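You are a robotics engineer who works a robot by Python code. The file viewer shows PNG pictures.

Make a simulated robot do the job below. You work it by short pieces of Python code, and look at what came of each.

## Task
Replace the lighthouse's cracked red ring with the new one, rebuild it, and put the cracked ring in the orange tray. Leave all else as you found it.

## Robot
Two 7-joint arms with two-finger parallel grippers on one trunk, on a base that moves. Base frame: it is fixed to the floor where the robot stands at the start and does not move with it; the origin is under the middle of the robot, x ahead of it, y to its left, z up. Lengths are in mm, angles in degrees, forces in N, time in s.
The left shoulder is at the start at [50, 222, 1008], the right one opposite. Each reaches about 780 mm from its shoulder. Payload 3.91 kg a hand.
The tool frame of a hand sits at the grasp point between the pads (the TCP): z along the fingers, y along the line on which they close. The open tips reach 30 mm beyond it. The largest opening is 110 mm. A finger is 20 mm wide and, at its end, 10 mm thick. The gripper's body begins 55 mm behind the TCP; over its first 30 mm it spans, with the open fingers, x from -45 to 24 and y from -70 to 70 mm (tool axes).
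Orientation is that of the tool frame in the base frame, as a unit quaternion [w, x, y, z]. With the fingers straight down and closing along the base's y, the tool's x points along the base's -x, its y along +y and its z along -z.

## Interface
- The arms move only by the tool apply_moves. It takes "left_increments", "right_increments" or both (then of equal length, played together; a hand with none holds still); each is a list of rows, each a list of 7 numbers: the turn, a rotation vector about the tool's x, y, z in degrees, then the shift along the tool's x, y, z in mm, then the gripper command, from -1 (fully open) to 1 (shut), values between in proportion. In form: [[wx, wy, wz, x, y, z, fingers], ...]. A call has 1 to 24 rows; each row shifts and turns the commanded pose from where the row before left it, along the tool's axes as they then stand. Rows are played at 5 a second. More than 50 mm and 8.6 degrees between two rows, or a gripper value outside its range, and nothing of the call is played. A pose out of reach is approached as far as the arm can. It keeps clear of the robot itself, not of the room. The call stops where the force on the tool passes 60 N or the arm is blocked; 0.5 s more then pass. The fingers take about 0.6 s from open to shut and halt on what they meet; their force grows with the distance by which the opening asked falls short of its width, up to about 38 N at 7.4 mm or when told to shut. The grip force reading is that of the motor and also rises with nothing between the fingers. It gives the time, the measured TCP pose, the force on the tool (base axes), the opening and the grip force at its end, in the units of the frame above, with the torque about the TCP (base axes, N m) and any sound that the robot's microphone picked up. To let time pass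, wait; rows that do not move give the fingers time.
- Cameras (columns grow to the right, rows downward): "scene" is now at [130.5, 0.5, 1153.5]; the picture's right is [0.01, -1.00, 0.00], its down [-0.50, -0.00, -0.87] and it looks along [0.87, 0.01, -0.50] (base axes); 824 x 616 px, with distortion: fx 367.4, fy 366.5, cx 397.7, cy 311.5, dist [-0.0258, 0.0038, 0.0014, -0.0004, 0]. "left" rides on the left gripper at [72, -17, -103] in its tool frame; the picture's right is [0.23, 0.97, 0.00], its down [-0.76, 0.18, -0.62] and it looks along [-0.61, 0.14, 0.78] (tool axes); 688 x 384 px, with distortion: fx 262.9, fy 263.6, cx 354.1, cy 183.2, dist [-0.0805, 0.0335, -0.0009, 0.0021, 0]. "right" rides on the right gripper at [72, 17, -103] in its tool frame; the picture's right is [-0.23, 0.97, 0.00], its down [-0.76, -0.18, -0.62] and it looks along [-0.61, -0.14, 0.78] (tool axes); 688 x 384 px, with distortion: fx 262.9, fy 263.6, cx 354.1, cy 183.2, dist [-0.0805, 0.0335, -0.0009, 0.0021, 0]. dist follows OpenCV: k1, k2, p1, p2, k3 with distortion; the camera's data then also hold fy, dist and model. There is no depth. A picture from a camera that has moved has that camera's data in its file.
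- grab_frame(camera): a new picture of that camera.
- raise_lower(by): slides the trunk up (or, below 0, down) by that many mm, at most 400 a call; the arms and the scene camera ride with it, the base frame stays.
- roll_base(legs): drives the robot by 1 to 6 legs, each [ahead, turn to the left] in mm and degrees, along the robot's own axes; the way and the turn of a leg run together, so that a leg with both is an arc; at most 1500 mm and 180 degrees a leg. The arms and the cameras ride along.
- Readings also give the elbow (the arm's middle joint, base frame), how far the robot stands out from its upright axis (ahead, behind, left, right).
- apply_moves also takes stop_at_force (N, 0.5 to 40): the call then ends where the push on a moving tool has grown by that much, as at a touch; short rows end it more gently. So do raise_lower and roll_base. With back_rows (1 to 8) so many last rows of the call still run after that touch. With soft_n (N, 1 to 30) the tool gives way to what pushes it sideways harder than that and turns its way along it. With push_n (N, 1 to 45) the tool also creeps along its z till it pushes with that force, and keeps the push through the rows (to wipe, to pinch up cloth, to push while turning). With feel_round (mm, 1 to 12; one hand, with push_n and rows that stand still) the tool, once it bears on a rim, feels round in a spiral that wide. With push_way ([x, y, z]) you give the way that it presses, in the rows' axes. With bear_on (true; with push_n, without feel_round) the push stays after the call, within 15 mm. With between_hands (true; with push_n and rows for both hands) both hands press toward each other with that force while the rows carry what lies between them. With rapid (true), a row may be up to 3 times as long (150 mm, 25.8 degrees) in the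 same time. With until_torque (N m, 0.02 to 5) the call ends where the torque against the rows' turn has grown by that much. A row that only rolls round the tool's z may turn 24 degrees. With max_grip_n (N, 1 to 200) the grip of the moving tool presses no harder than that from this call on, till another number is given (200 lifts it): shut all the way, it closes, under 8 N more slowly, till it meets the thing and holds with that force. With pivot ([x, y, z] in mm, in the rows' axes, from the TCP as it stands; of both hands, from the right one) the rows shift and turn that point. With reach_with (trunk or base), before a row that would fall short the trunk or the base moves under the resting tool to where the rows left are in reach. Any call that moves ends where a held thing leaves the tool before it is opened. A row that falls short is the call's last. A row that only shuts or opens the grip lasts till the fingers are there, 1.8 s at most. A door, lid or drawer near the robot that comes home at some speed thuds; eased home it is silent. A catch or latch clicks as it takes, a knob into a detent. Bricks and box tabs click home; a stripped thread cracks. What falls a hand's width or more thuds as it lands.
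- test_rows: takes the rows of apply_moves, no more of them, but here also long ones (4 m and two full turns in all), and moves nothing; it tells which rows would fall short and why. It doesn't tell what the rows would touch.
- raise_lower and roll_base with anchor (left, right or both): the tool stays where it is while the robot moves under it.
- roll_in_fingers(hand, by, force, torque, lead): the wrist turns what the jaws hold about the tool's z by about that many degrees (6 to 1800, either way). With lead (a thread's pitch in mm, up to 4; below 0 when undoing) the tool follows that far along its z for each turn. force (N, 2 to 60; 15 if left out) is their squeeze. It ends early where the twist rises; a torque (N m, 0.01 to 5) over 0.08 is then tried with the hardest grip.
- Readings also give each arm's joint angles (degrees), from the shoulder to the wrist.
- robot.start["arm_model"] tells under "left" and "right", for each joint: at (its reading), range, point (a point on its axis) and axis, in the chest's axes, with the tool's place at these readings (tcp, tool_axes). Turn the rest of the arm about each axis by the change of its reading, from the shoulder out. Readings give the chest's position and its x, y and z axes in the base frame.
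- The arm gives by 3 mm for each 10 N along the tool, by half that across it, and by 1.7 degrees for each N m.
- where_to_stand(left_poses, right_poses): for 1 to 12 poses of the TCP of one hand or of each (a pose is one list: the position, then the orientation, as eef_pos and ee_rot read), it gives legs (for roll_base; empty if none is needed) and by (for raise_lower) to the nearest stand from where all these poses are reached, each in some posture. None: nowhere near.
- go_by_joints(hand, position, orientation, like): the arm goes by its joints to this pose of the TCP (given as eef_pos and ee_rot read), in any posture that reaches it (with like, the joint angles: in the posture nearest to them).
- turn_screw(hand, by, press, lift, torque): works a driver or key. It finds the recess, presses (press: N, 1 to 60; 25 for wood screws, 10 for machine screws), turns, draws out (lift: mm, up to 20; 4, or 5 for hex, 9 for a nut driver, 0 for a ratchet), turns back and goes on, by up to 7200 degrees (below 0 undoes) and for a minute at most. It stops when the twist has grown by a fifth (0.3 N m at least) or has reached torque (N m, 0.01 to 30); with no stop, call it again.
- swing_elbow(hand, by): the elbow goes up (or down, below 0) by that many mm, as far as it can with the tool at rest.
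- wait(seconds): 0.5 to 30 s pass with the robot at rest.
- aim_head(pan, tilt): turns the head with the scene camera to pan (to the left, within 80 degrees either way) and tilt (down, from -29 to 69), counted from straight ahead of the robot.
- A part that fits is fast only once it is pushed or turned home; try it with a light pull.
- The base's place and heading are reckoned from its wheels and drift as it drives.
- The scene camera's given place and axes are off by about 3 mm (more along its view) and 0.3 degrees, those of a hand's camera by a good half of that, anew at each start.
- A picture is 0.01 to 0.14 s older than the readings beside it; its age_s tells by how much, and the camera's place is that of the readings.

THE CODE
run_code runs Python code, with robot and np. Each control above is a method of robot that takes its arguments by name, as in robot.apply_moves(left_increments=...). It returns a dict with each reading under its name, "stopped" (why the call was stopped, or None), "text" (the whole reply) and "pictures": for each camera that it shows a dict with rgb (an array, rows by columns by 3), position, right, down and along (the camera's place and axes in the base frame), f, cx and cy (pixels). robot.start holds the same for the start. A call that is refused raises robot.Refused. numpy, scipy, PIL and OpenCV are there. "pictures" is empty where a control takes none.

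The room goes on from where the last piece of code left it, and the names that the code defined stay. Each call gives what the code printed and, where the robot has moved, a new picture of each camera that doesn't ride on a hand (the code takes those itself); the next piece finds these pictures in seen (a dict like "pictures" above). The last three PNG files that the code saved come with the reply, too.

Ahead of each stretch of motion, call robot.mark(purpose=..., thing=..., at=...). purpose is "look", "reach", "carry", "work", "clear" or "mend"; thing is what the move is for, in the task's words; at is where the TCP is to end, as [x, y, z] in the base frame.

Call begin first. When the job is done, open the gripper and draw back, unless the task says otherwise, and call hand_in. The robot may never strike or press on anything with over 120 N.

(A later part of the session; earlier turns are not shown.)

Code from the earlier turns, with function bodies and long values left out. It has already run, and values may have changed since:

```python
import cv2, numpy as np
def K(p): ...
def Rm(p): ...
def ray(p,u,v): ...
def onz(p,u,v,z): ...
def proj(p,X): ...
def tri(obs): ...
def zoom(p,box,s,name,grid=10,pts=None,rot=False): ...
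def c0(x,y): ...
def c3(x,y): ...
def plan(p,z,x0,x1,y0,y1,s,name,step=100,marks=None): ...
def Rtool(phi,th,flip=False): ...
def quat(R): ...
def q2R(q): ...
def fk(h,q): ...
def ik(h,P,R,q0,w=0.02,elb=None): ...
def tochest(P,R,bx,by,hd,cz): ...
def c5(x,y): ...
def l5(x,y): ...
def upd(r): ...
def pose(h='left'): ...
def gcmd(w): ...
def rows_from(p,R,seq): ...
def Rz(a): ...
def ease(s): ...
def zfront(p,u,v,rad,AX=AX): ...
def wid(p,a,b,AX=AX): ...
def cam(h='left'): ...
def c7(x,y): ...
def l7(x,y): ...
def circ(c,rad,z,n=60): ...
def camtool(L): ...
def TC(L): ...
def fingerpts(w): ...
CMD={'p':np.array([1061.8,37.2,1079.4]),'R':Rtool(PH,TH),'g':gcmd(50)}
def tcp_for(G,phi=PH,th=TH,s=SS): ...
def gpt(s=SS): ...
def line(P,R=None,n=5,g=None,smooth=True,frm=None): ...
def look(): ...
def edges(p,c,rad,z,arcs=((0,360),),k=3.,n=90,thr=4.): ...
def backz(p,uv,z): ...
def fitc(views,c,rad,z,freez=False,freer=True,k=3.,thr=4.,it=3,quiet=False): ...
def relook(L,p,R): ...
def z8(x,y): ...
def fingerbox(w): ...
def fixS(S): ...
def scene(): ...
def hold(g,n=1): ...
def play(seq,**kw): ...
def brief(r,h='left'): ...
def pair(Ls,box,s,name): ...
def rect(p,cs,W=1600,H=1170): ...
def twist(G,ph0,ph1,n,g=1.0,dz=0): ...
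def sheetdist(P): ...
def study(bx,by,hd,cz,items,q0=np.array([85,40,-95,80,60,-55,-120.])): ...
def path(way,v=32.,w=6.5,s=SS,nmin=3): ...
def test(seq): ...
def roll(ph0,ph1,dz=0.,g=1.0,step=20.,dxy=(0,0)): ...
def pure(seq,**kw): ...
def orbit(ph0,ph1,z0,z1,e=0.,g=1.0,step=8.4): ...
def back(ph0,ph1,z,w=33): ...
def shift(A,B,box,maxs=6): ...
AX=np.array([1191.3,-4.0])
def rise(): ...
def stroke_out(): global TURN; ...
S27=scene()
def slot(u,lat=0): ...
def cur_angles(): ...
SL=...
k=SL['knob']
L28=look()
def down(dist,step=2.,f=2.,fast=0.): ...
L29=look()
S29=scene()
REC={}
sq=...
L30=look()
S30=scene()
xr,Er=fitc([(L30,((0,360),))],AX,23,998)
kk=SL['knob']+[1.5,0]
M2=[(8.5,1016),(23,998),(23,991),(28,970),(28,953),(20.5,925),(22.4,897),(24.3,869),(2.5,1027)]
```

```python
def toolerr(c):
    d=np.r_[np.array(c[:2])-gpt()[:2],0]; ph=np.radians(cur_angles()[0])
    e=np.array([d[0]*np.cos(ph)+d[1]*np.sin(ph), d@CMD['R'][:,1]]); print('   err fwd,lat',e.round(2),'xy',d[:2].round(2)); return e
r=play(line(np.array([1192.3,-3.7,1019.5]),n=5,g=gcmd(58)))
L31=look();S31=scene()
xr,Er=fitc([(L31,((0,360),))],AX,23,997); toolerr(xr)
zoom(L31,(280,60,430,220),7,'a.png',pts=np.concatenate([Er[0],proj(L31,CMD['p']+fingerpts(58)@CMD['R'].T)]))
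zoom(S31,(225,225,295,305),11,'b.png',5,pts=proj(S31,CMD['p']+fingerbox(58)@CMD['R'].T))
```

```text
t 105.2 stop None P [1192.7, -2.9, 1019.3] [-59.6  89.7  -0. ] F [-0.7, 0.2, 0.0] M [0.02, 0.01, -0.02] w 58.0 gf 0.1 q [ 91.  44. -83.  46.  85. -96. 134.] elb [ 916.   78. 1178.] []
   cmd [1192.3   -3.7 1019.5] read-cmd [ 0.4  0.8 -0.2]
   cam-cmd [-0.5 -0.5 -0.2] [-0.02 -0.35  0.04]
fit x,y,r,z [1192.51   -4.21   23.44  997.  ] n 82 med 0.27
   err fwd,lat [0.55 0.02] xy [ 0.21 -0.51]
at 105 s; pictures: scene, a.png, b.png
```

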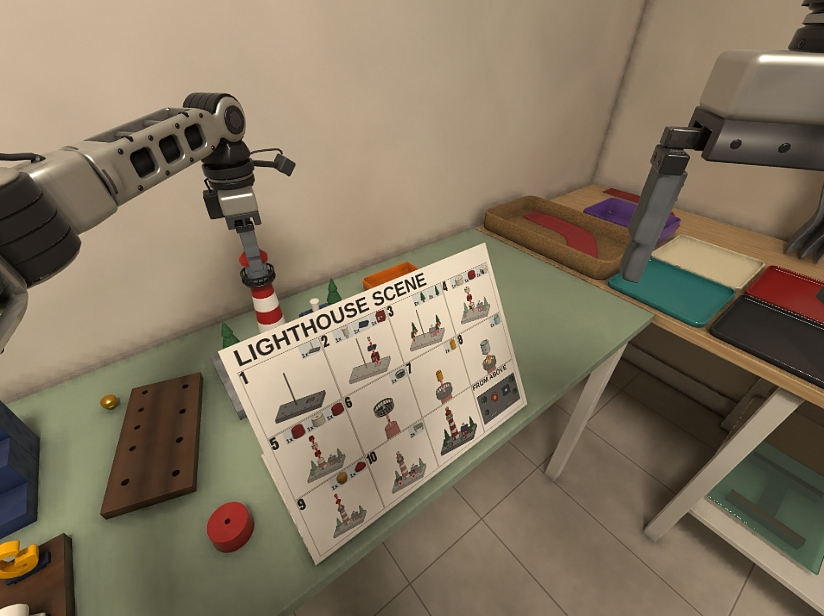

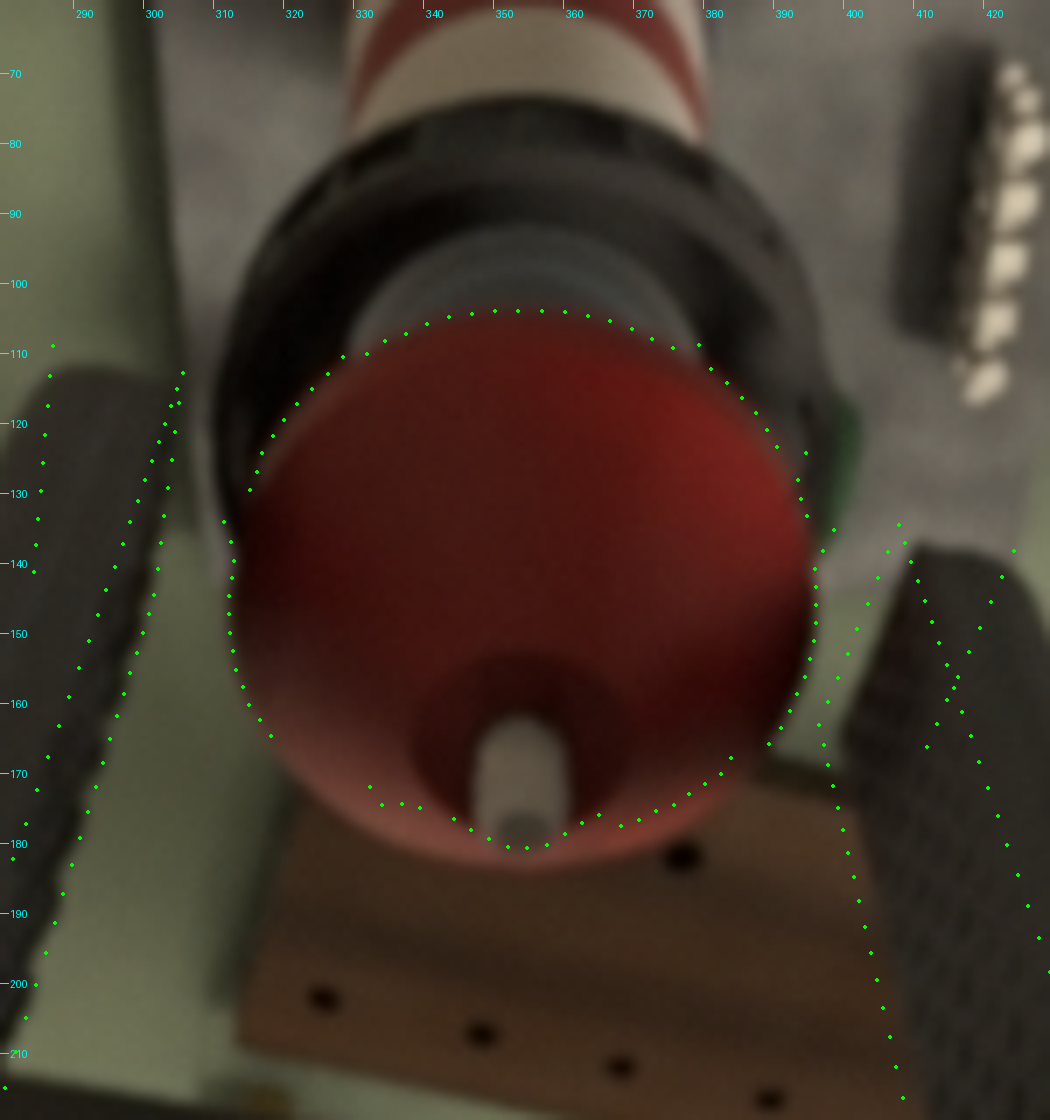

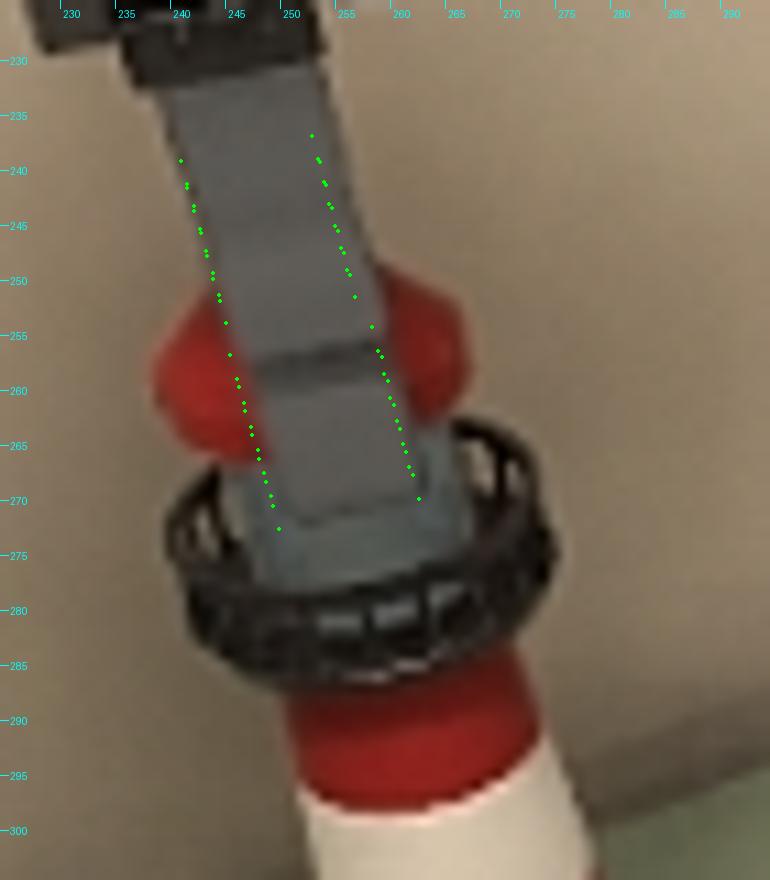

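```python
r=play(line(CMD['p']+[0,0,1.3],n=1)+[(CMD['p']+[0,0,1.3],CMD['R'],1.0)],max_grip_n=12)
REC['roof']=dict(grip=CMD['p'].copy(),meas=pose()[0],Lgrip=look(),Sgrip=scene())
k=SL['roof']
robot.mark(purpose='carry',thing='red roof, to the wooden board',at=[float(k[0]),float(k[1]),810])
r=play(line(CMD['p']+[0,0,50],n=10,smooth=False),stop_at_force=4)
L32=look();S32=scene(); REC['roof'].update(up=CMD['p'].copy(),Lup=L32,Sup=S32)
pair((REC['roof']['Lgrip'],L32),(280,40,430,200),5.5,'a.png')
zoom(S32,(215,195,295,305),9,'b.png',5)
```

```text
t 106.5 stop None P [1192.0, -3.4, 1020.8] [-59.6  89.7  -0. ] F [0.6, 0.0, -0.3] M [0.01, 0.01, 0.02] w 45.4 gf 11.0 q [ 92.  44. -83.  46.  85. -97. 134.] elb [ 919.   76. 1179.] []
   cmd [1192.3   -3.7 1020.8] read-cmd [-0.3  0.3  0. ]
   cam-cmd [-0.1 -0.2  1.2] [ 0.04 -0.16 -0.05]
t 108.9 stop None P [1193.1, -4.3, 1071.1] [-59.6  89.7  -0. ] F [-0.1, 0.2, -0.3] M [-0.02, 0.04, 0.01] w 45.4 gf 10.2 q [  97.   42.  -81.   42.   84. -102.  132.] elb [ 920.   67. 1200.] []
   cmd [1192.3   -3.7 1070.8] read-cmd [ 0.8 -0.6  0.3]
   cam-cmd [ 0.2 -1.   1.4] [ 0.04 -0.29 -0.07]
at 109 s; pictures: scene, a.png, b.png
```

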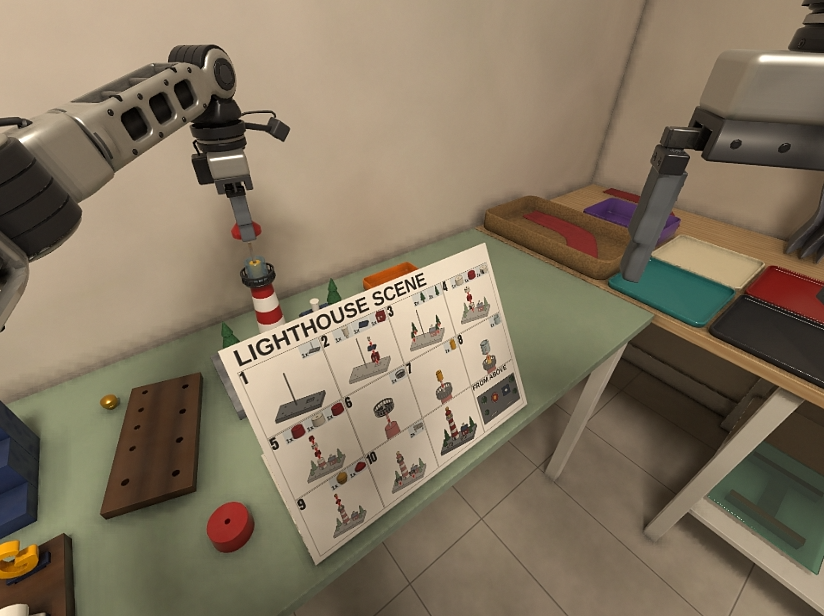

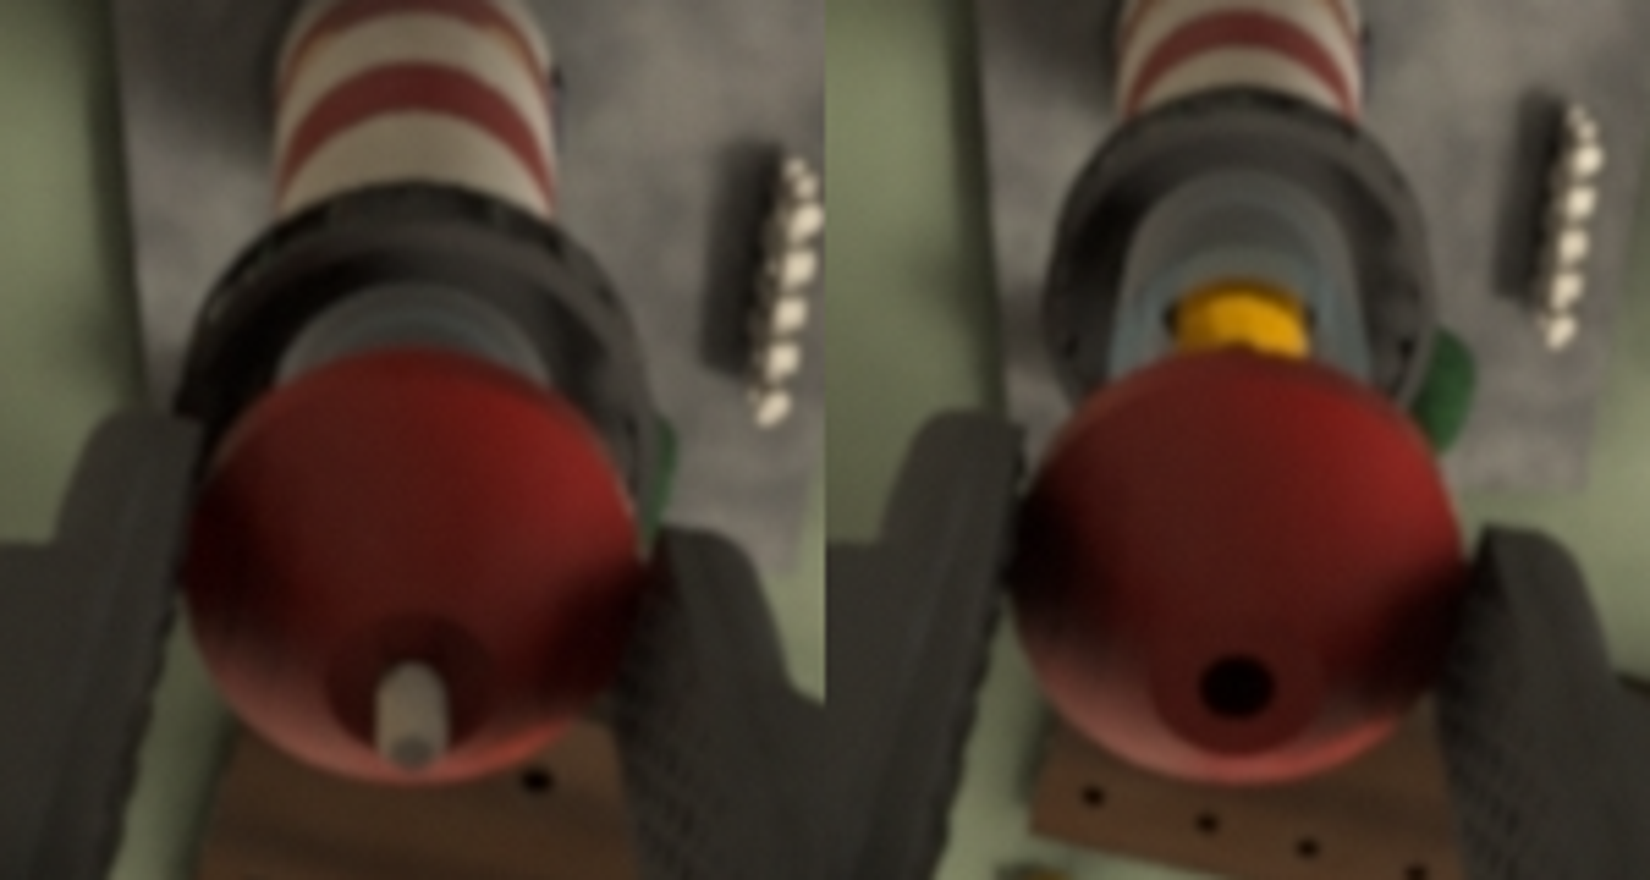

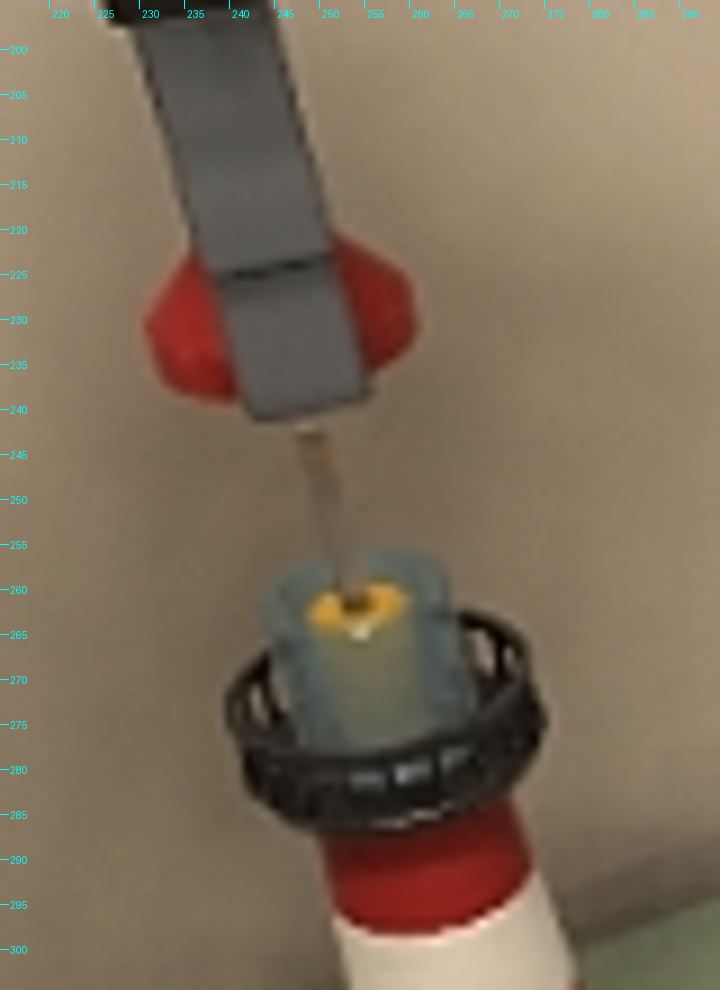

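```python
def put_top(name,zt,ph=289,via_z=1030):
    k=SL[name]; d=(k-AX)/np.linalg.norm(k-AX); G=gpt()
    sq=path([([*(AX+d*70),G[2]-4],293,90,None),([*(k-d*22),max(930,zt+80)],290,90,None),([*k,zt-20+13],ph,90,None)])
    r=play(sq)
    if r['stopped']: return r
    r=down(16,fast=5,f=2.5)
    REC[name].update(put=CMD['p'].copy(),ph=ph,Lput=look())
    return r
r=put_top('roof',808)
S33=scene(); zoom(S33,(90,320,230,450),7,'b.png'); zoom(REC['roof']['Lput'],(200,40,500,240),4,'a.png',20)
```

```text
t 112.3 stop None P [1095.0, 181.5, 821.4] [-125.4   89.9    0.1] F [-0.3, -1.5, -0.5] M [0.01, 0.03, -0.01] w 45.4 gf 11.0 q [ 66.  70. -89.  59.  95. -67. 116.] elb [ 830.  194. 1123.] []
   cmd [1092.4  181.5  821. ] read-cmd [2.6 0.  0.4]
t 114.1 stop stopped in row 7 (left hand): the force on the tool changed by as much as was asked; the commanded pose now lies on the row's line, as far along as the tool got P [1093.7, 181.8, 808.1] [-0. 90.  0.] F [-0.1, 0.2, -0.2] M [-0.04, 0.01, -0.02] w 45.4 gf 10.9 q [ 64.  69. -89.  58.  95. -65. 115.] elb [ 829.  192. 1118.] []
   STOPPED cmd [1092.4  181.5  808. ]
   cam-cmd [ 1.   0.3 -0.1] [0.06 0.07 0.14]
at 114 s; pictures: scene, b.png, a.png
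```

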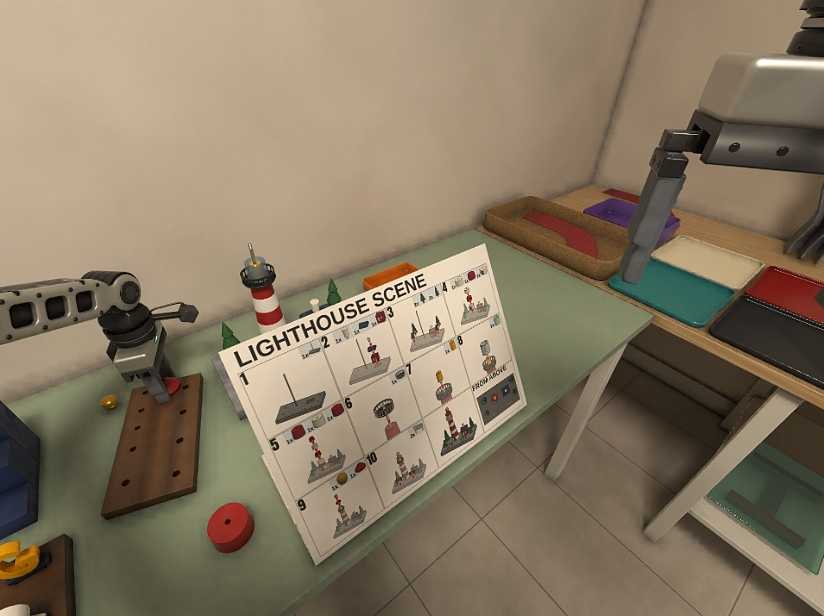

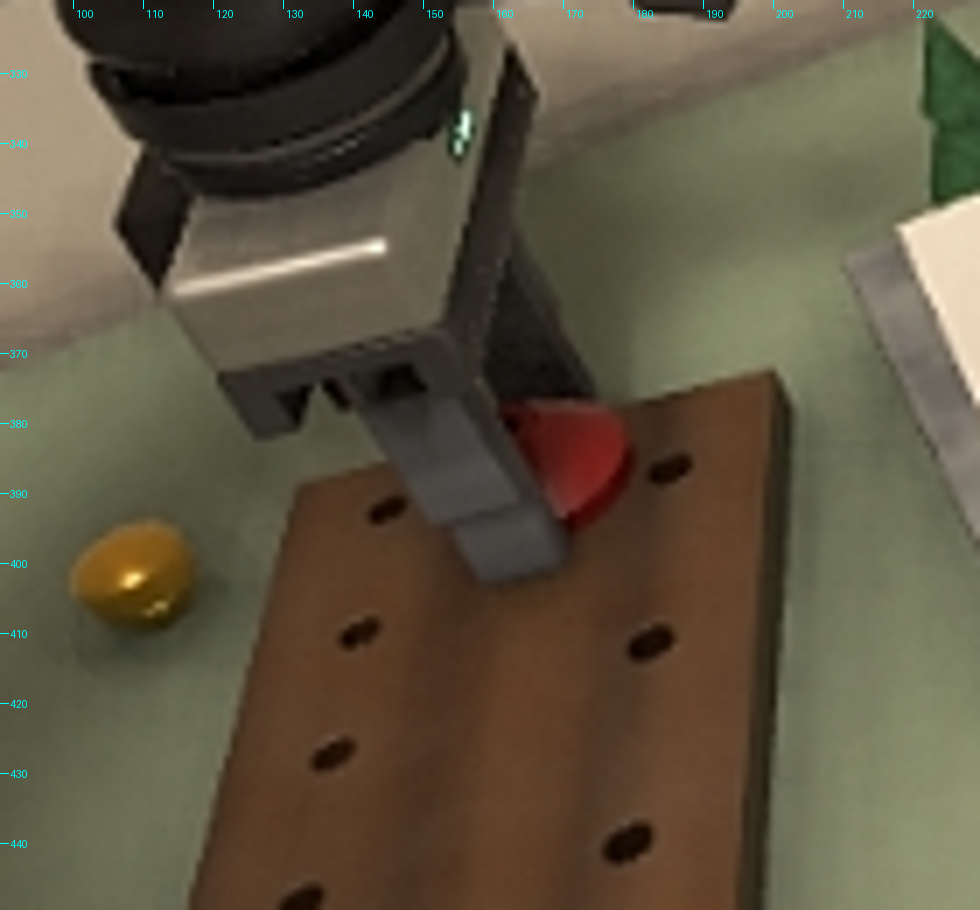

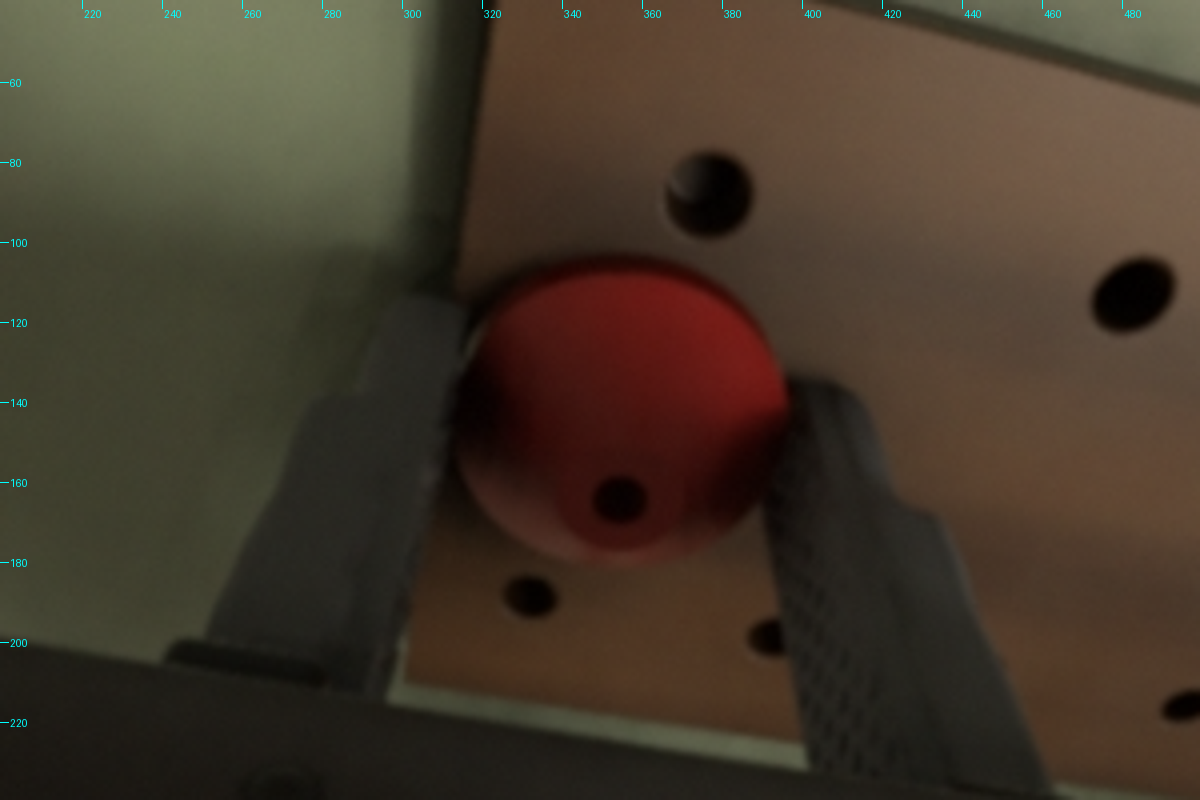

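```python
def leave_to_tower(name,wopen,nxt,wnext,zt,aim=(1192.0,-3.8)):
    k=SL[name]; G=gpt(); aim=np.array(aim)
    robot.mark(purpose='clear',thing=name,at=[float(k[0]),float(k[1]),float(CMD['p'][2]+40)])
    r=play(hold(gcmd(wopen))); REC[name]['Lopen']=look()
    robot.mark(purpose='reach',thing=nxt,at=[float(aim[0]),float(aim[1]),zt])
    d=(k-aim)/np.linalg.norm(k-aim)
    sq=path([([*k,G[2]+42],289,90,None),([*(aim+d*120),1015],291,90,gcmd(wnext)),([*(aim+d*35),1052],293,90,None),([*aim,1035],294,90,None),([*aim,zt-20],294,90,None)])
    return play(sq)
r=leave_to_tower('roof',57,'lantern glass',46,1004.5)
L34=look();S34=scene()
zoom(L34,(280,60,430,230),7,'a.png',pts=np.concatenate([proj(L34,circ(gpt(),17,990)),proj(L34,circ(gpt(),3,1022,20)),proj(L34,circ(gpt(),28,970))]))
zoom(S34,(225,225,295,305),11,'b.png',5)
```

```text
t 114.7 stop None P [1093.7, 181.8, 808.0] [-0. 90.  0.] F [0.2, -0.1, 0.0] M [0.0, 0.0, 0.0] w 57.0 gf 0.0 q [ 64.  69. -89.  58.  95. -65. 115.] elb [ 829.  192. 1118.] []
   cmd [1092.4  181.5  808. ] read-cmd [ 1.3  0.3 -0. ]
   cam-cmd [ 1.   0.3 -0.2] [0.06 0.08 0.14]
t 118.8 stop None P [1192.9, -4.2, 1006.4] [-59.6  89.7  -0. ] F [-0.5, -0.6, -1.0] M [-0.03, 0.0, 0.0] w 46.3 gf 0.0 q [ 89.  44. -81.  45.  84. -95. 134.] elb [ 916.   77. 1168.] []
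   cmd [1192.    -3.8 1004.5] read-cmd [ 0.9 -0.4  1.9]
   cam-cmd [ 0.2 -1.   1.9] [-0.03 -0.1  -0.  ]
at 119 s; pictures: scene, a.png, b.png
```

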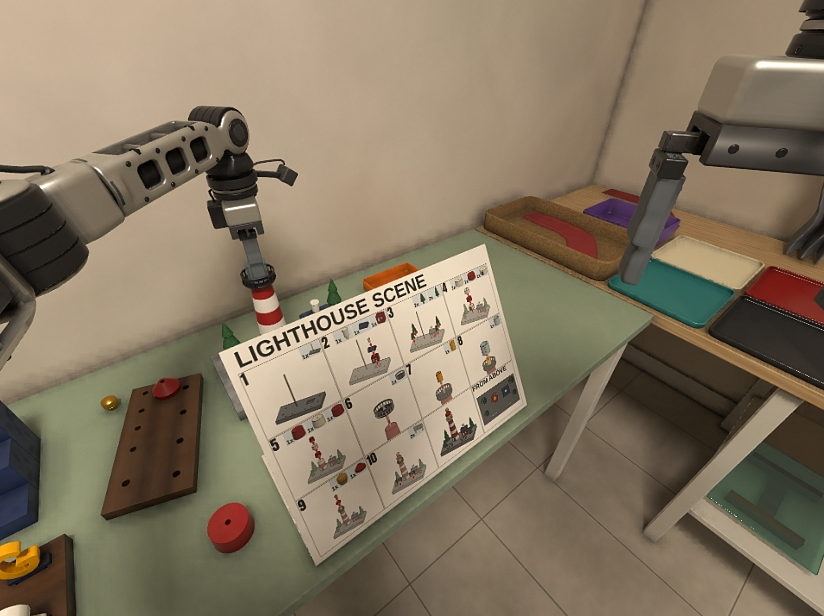

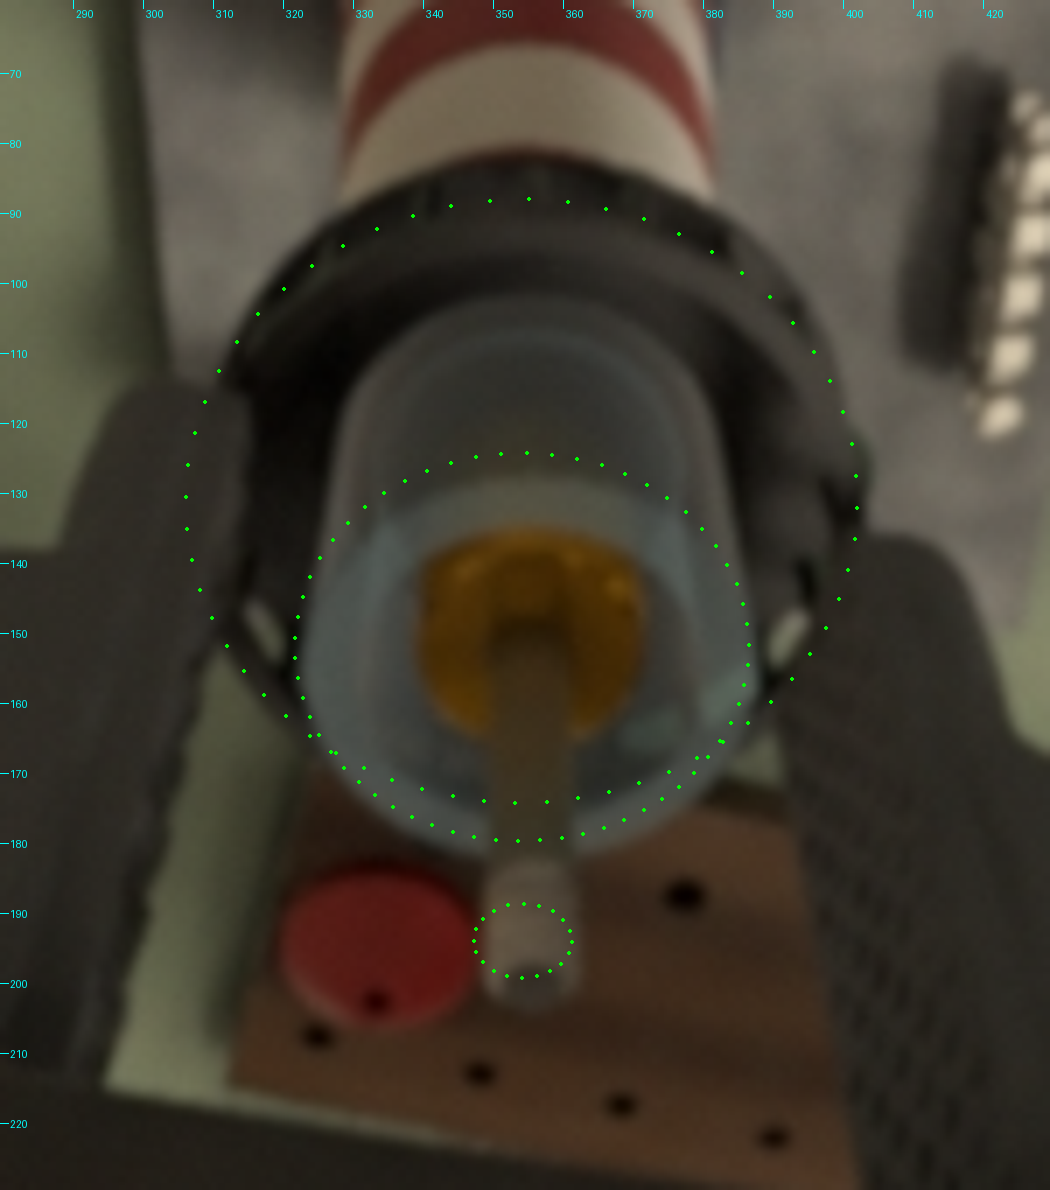

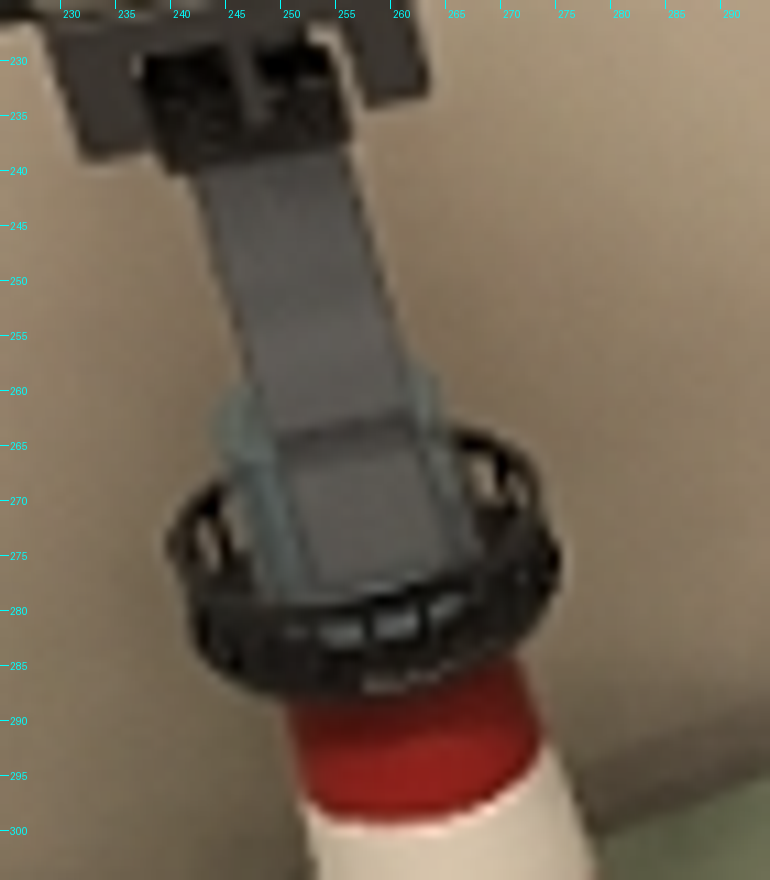

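```python
def take(name,lift,force=10,corr=(0,0,0)):
    P=CMD['p']+np.array(corr,float)
    pre=line(P,n=1) if np.any(corr) else []
    r=play(pre+[(P,CMD['R'],1.0)],max_grip_n=force)
    REC[name]=dict(grip=CMD['p'].copy(),meas=pose()[0],Lgrip=look(),Sgrip=scene(),w=r['left_grip_width'])
    k=SL[name]; robot.mark(purpose='carry',thing=name+', off the rod and aside',at=[float(k[0]),float(k[1]),810])
    n=min(24,int(np.ceil(lift/5)))
    r=play(line(CMD['p']+[0,0,lift],n=n,smooth=False),stop_at_force=4)
    REC[name].update(up=CMD['p'].copy(),Lup=look(),Sup=scene())
    pair((REC[name]['Lgrip'],REC[name]['Lup']),(280,50,430,230),5.5,'a.png')
    zoom(REC[name]['Sup'],(200,180,310,335),7,'b.png',10)
    return r
r=take('glass',80,corr=(-0.5,0.4,0))
```

```text
t 120.0 stop None P [1191.8, -5.2, 1006.3] [-33.   89.8  -0.1] F [0.4, -0.1, 0.1] M [-0.01, 0.0, 0.0] w 33.7 gf 8.0 q [ 89.  44. -81.  46.  84. -95. 134.] elb [ 917.   78. 1168.] []
   cmd [1191.5   -3.4 1004.5] read-cmd [ 0.3 -1.8  1.8]
   cam-cmd [ 0.4 -0.9  0.7] [-0.1  -0.15  0.05]
t 123.6 stop None P [1191.0, -3.7, 1087.1] [-33.   89.8  -0.1] F [-0.4, -0.3, -0.1] M [-0.01, -0.01, 0.02] w 33.7 gf 8.3 q [  97.   41.  -79.   41.   82. -105.  132.] elb [ 922.   64. 1206.] []
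   cmd [1191.5   -3.4 1084.5] read-cmd [-0.5 -0.3  2.6]
   cam-cmd [-0.4 -0.8  1. ] [-0.06 -0.19 -0.03]
at 124 s; pictures: scene, a.png, b.png
```

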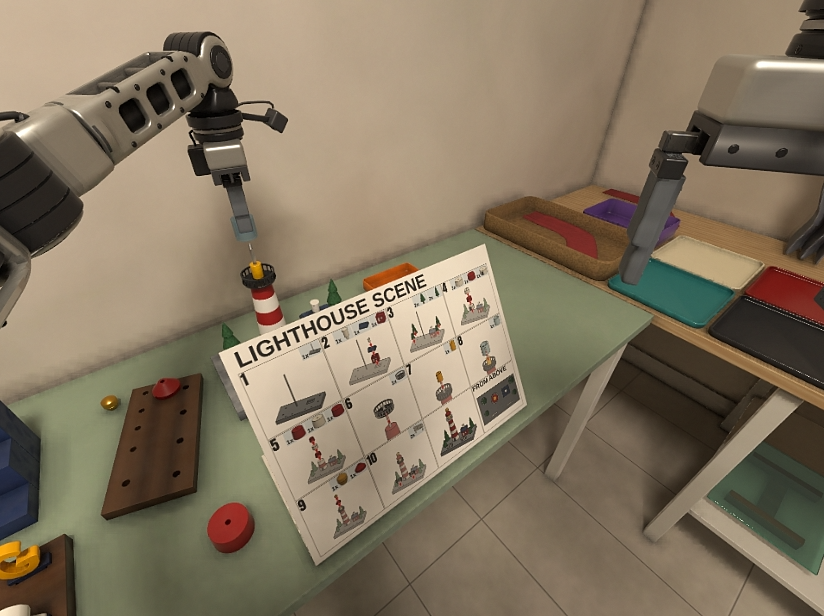

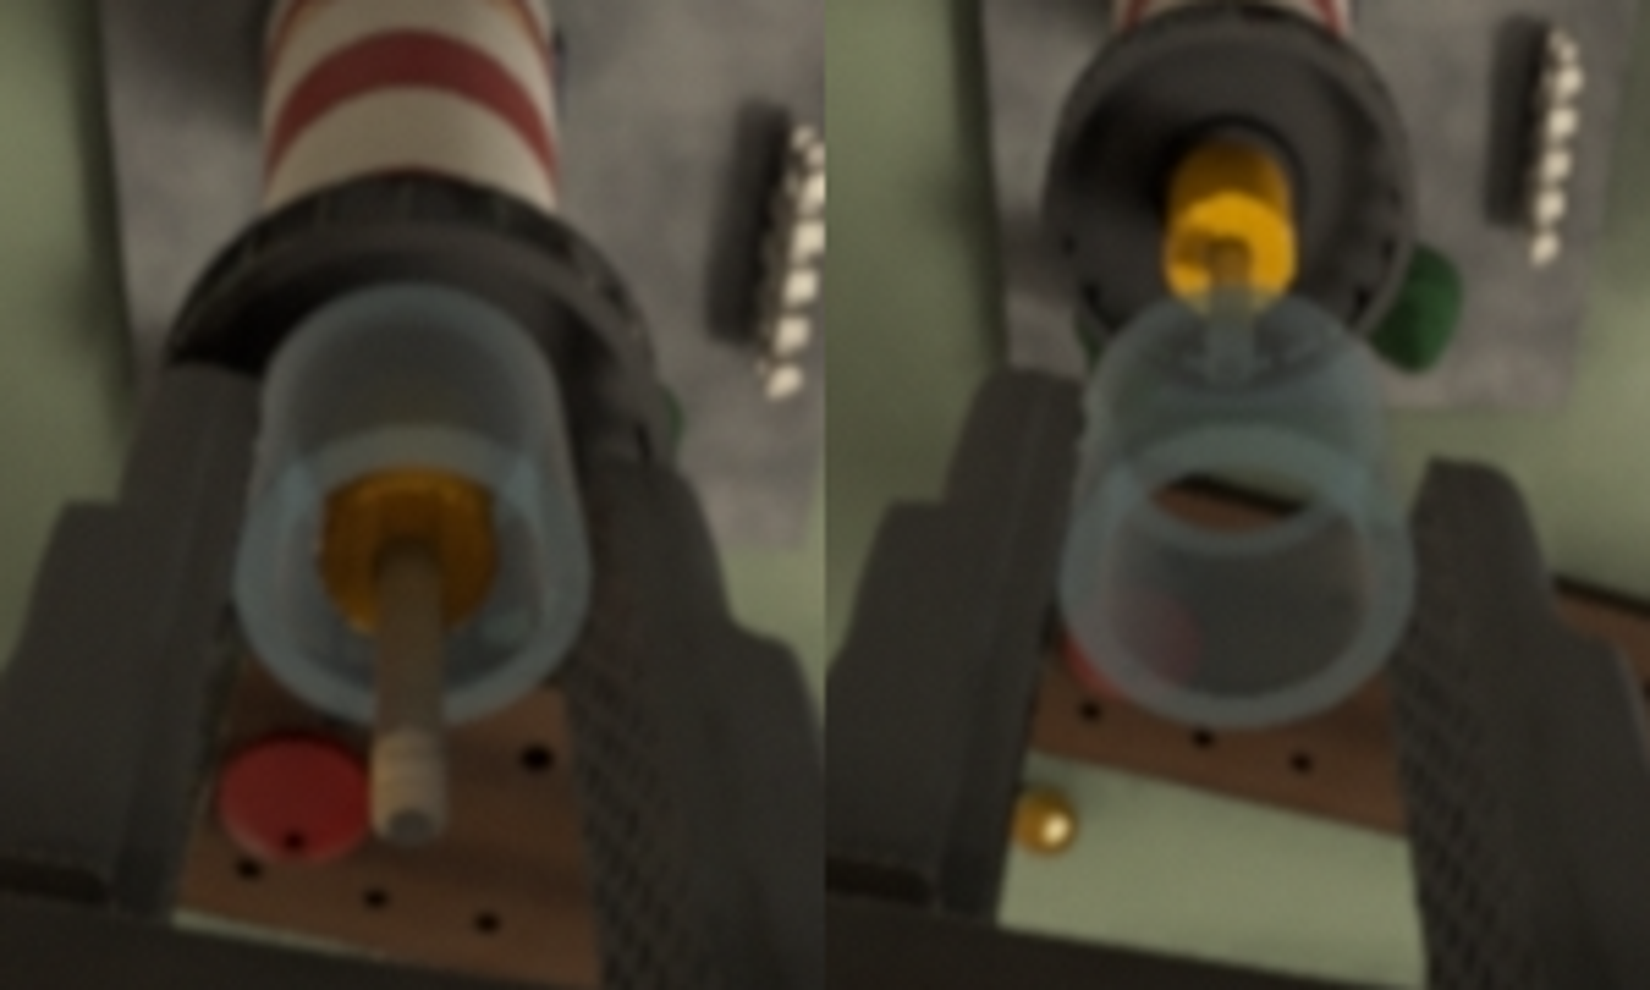

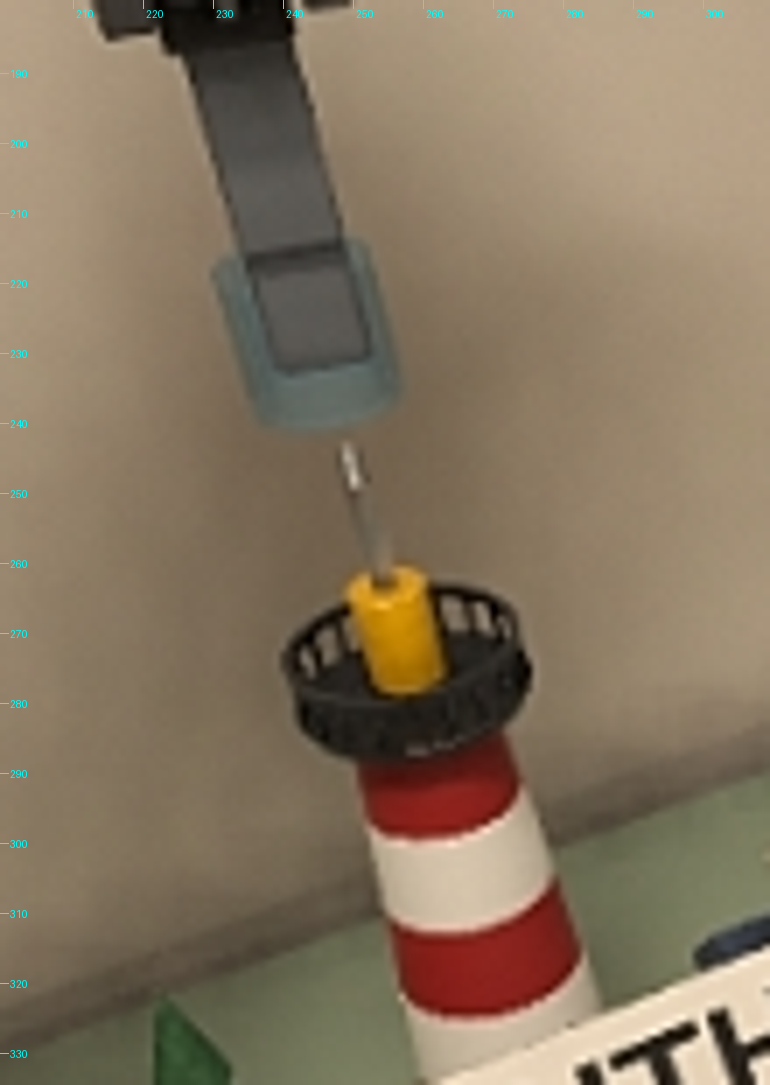

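```python
SL['glass']=slot(73,100);SL['lamp']=slot(121,100)
r=put_top('glass',810.5)
assert r['stopped']
r=leave_to_tower('glass',44,'yellow lamp',30,1004,aim=(1191.5,-3.3))
L35=look();S35=scene()
x,E=fitc([(L35,((-20,140),(180,330)))],gpt(),9,986); toolerr(x)
zoom(L35,(280,60,430,230),7,'a.png',pts=np.concatenate([E[0],proj(L35,circ(gpt(),3,1022,20)),proj(L35,circ(gpt(),28,970))]))
zoom(S35,(50,225,295,460),4.5,'b.png',20)
```

```text
t 127.7 stop None P [1014.9, 260.2, 823.8] [-125.6   89.8    0.2] F [-0.5, 0.0, -0.3] M [0.0, -0.01, -0.01] w 33.7 gf 8.1 q [ 66.  87. -96.  70. 100. -61. 108.] elb [ 763.  239. 1153.] []
   cmd [1015.3  260.6  823.5] read-cmd [-0.4 -0.4  0.3]
t 129.8 stop stopped in row 8 (left hand): the force on the tool changed by as much as was asked; the commanded pose now lies on the row's line, as far along as the tool got P [1016.8, 260.4, 809.0] [-125.6   89.8    0.2] F [-0.2, 0.5, 0.7] M [-0.01, 0.02, -0.01] w 33.7 gf 8.5 q [ 64.  85. -97.  68. 102. -58. 107.] elb [ 771.  234. 1148.] []
   STOPPED cmd [1015.3  260.6  809. ]
   cam-cmd [ 1.8 -1.3  0. ] [-0.21  0.03 -0.26]
t 130.3 stop None P [1016.8, 260.4, 809.0] [-125.6   89.8    0.2] F [0.2, -0.6, -1.5] M [-0.01, -0.04, 0.01] w 43.8 gf 0.0 q [ 64.  85. -97.  68. 102. -58. 107.] elb [ 771.  234. 1148.] []
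   cmd [1015.3  260.6  809. ] read-cmd [ 1.5 -0.2 -0. ]
   cam-cmd [ 1.8 -1.3  0. ] [-0.22  0.03 -0.26]
t 134.6 stop None P [1191.4, -3.0, 1005.4] [-96.5  89.7   0.1] F [0.2, -0.6, 0.1] M [0.02, -0.02, -0.01] w 30.3 gf 0.1 q [ 88.  44. -78.  46.  82. -96. 134.] elb [ 919.   78. 1165.] []
   cmd [1191.5   -3.3 1004. ] read-cmd [-0.1  0.3  1.4]
   cam-cmd [-0.5 -0.4  1.5] [-0.06 -0.11 -0.1 ]
fit x,y,r,z [1190.83   -2.42    8.9   986.  ] n 70 med 0.23
   err fwd,lat [-1.08  0.26] xy [-0.67  0.88]
at 135 s; pictures: scene, a.png, b.png
```

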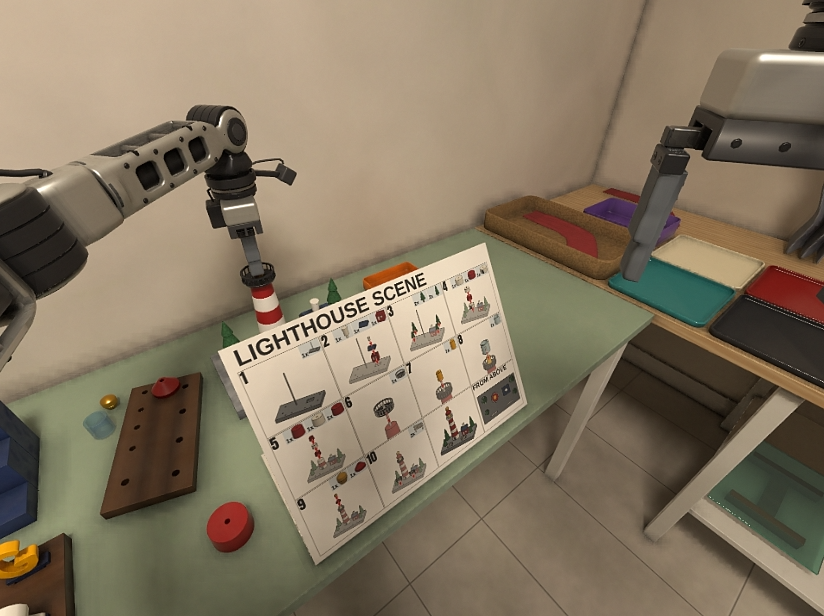

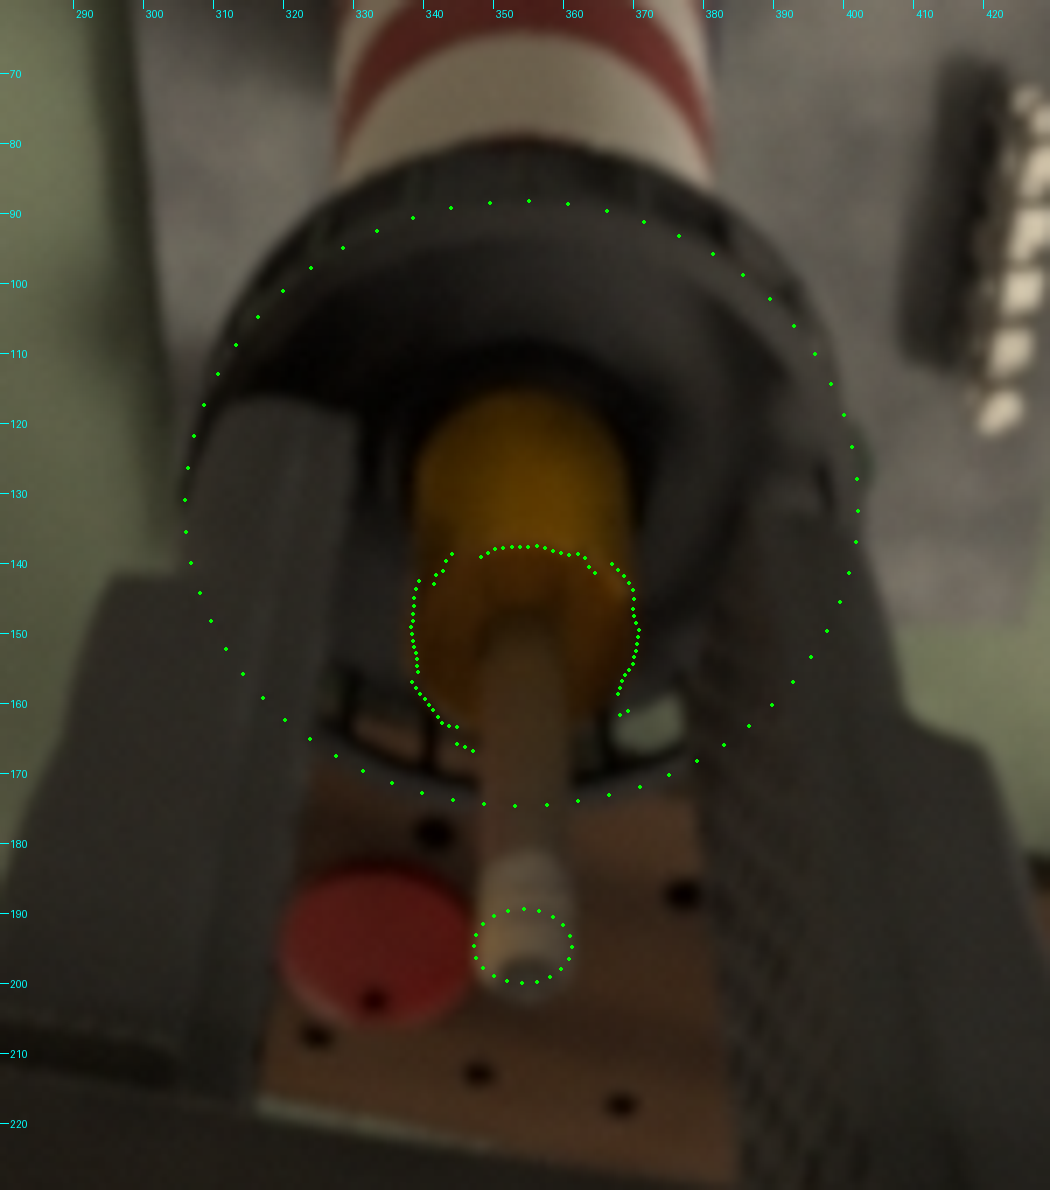

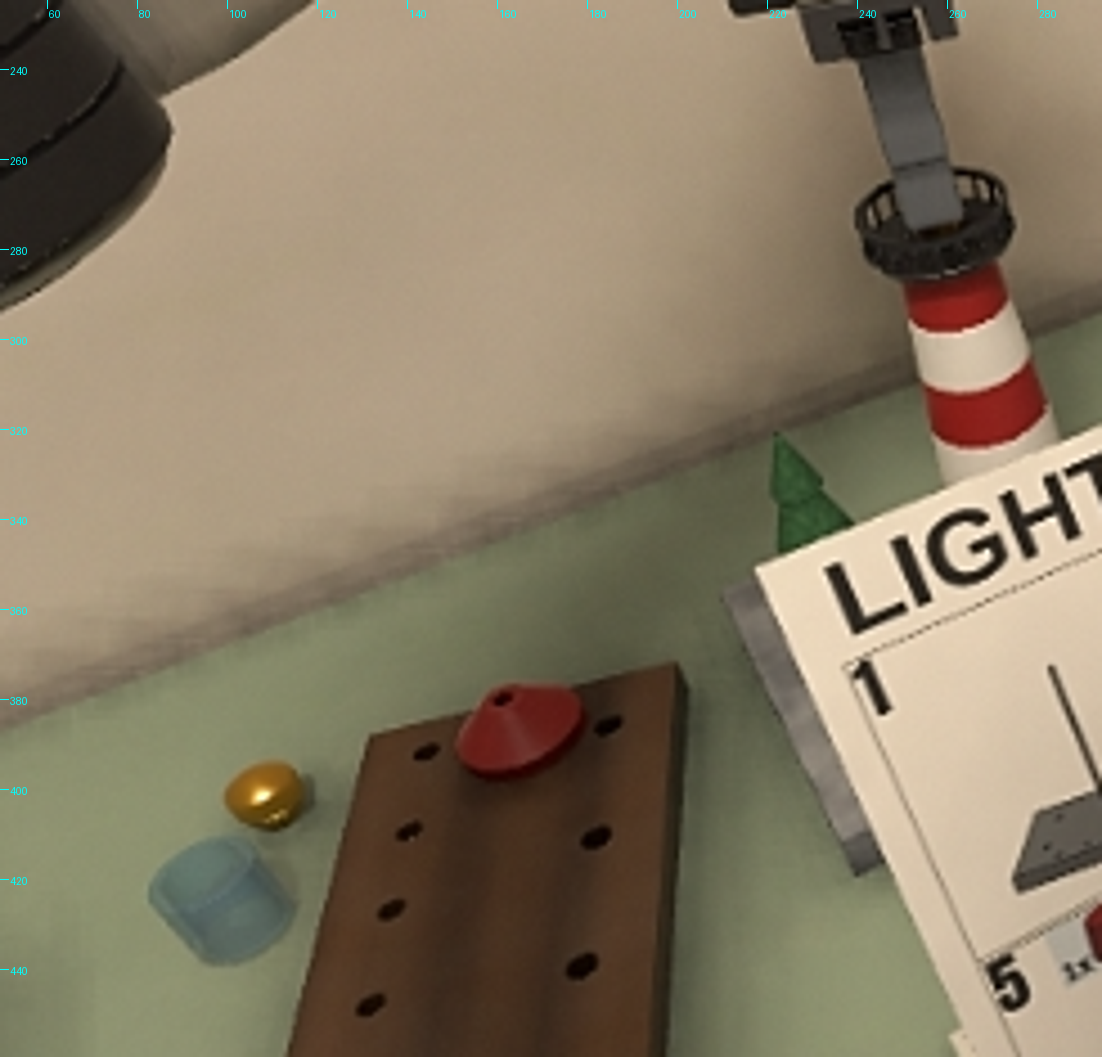

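```python
r=take('lamp',80,corr=(-0.2,0.3,-2))
```

```text
t 136.0 stop None P [1191.3, -2.8, 1004.0] [-96.5  89.7   0.1] F [0.1, 0.1, -0.4] M [0.01, -0.01, 0.01] w 17.5 gf 8.4 q [ 88.  44. -78.  46.  82. -96. 134.] elb [ 916.   80. 1166.] []
   cmd [1191.3   -3.  1002. ] read-cmd [0.  0.2 2. ]
   cam-cmd [-0.6 -0.2  1.6] [-0.11 -0.04 -0.1 ]
t 139.6 stop None P [1190.8, -2.7, 1083.8] [-78.   89.8   0. ] F [-0.4, 0.0, 0.2] M [0.01, -0.02, 0.01] w 17.5 gf 8.3 q [  96.   41.  -76.   41.   80. -105.  132.] elb [ 920.   68. 1199.] []
   cmd [1191.3   -3.  1082. ] read-cmd [-0.5  0.3  1.8]
   cam-cmd [-1.4  0.7  1.3] [-0.1  -0.09 -0.04]
at 140 s; pictures: scene, a.png, b.png
```

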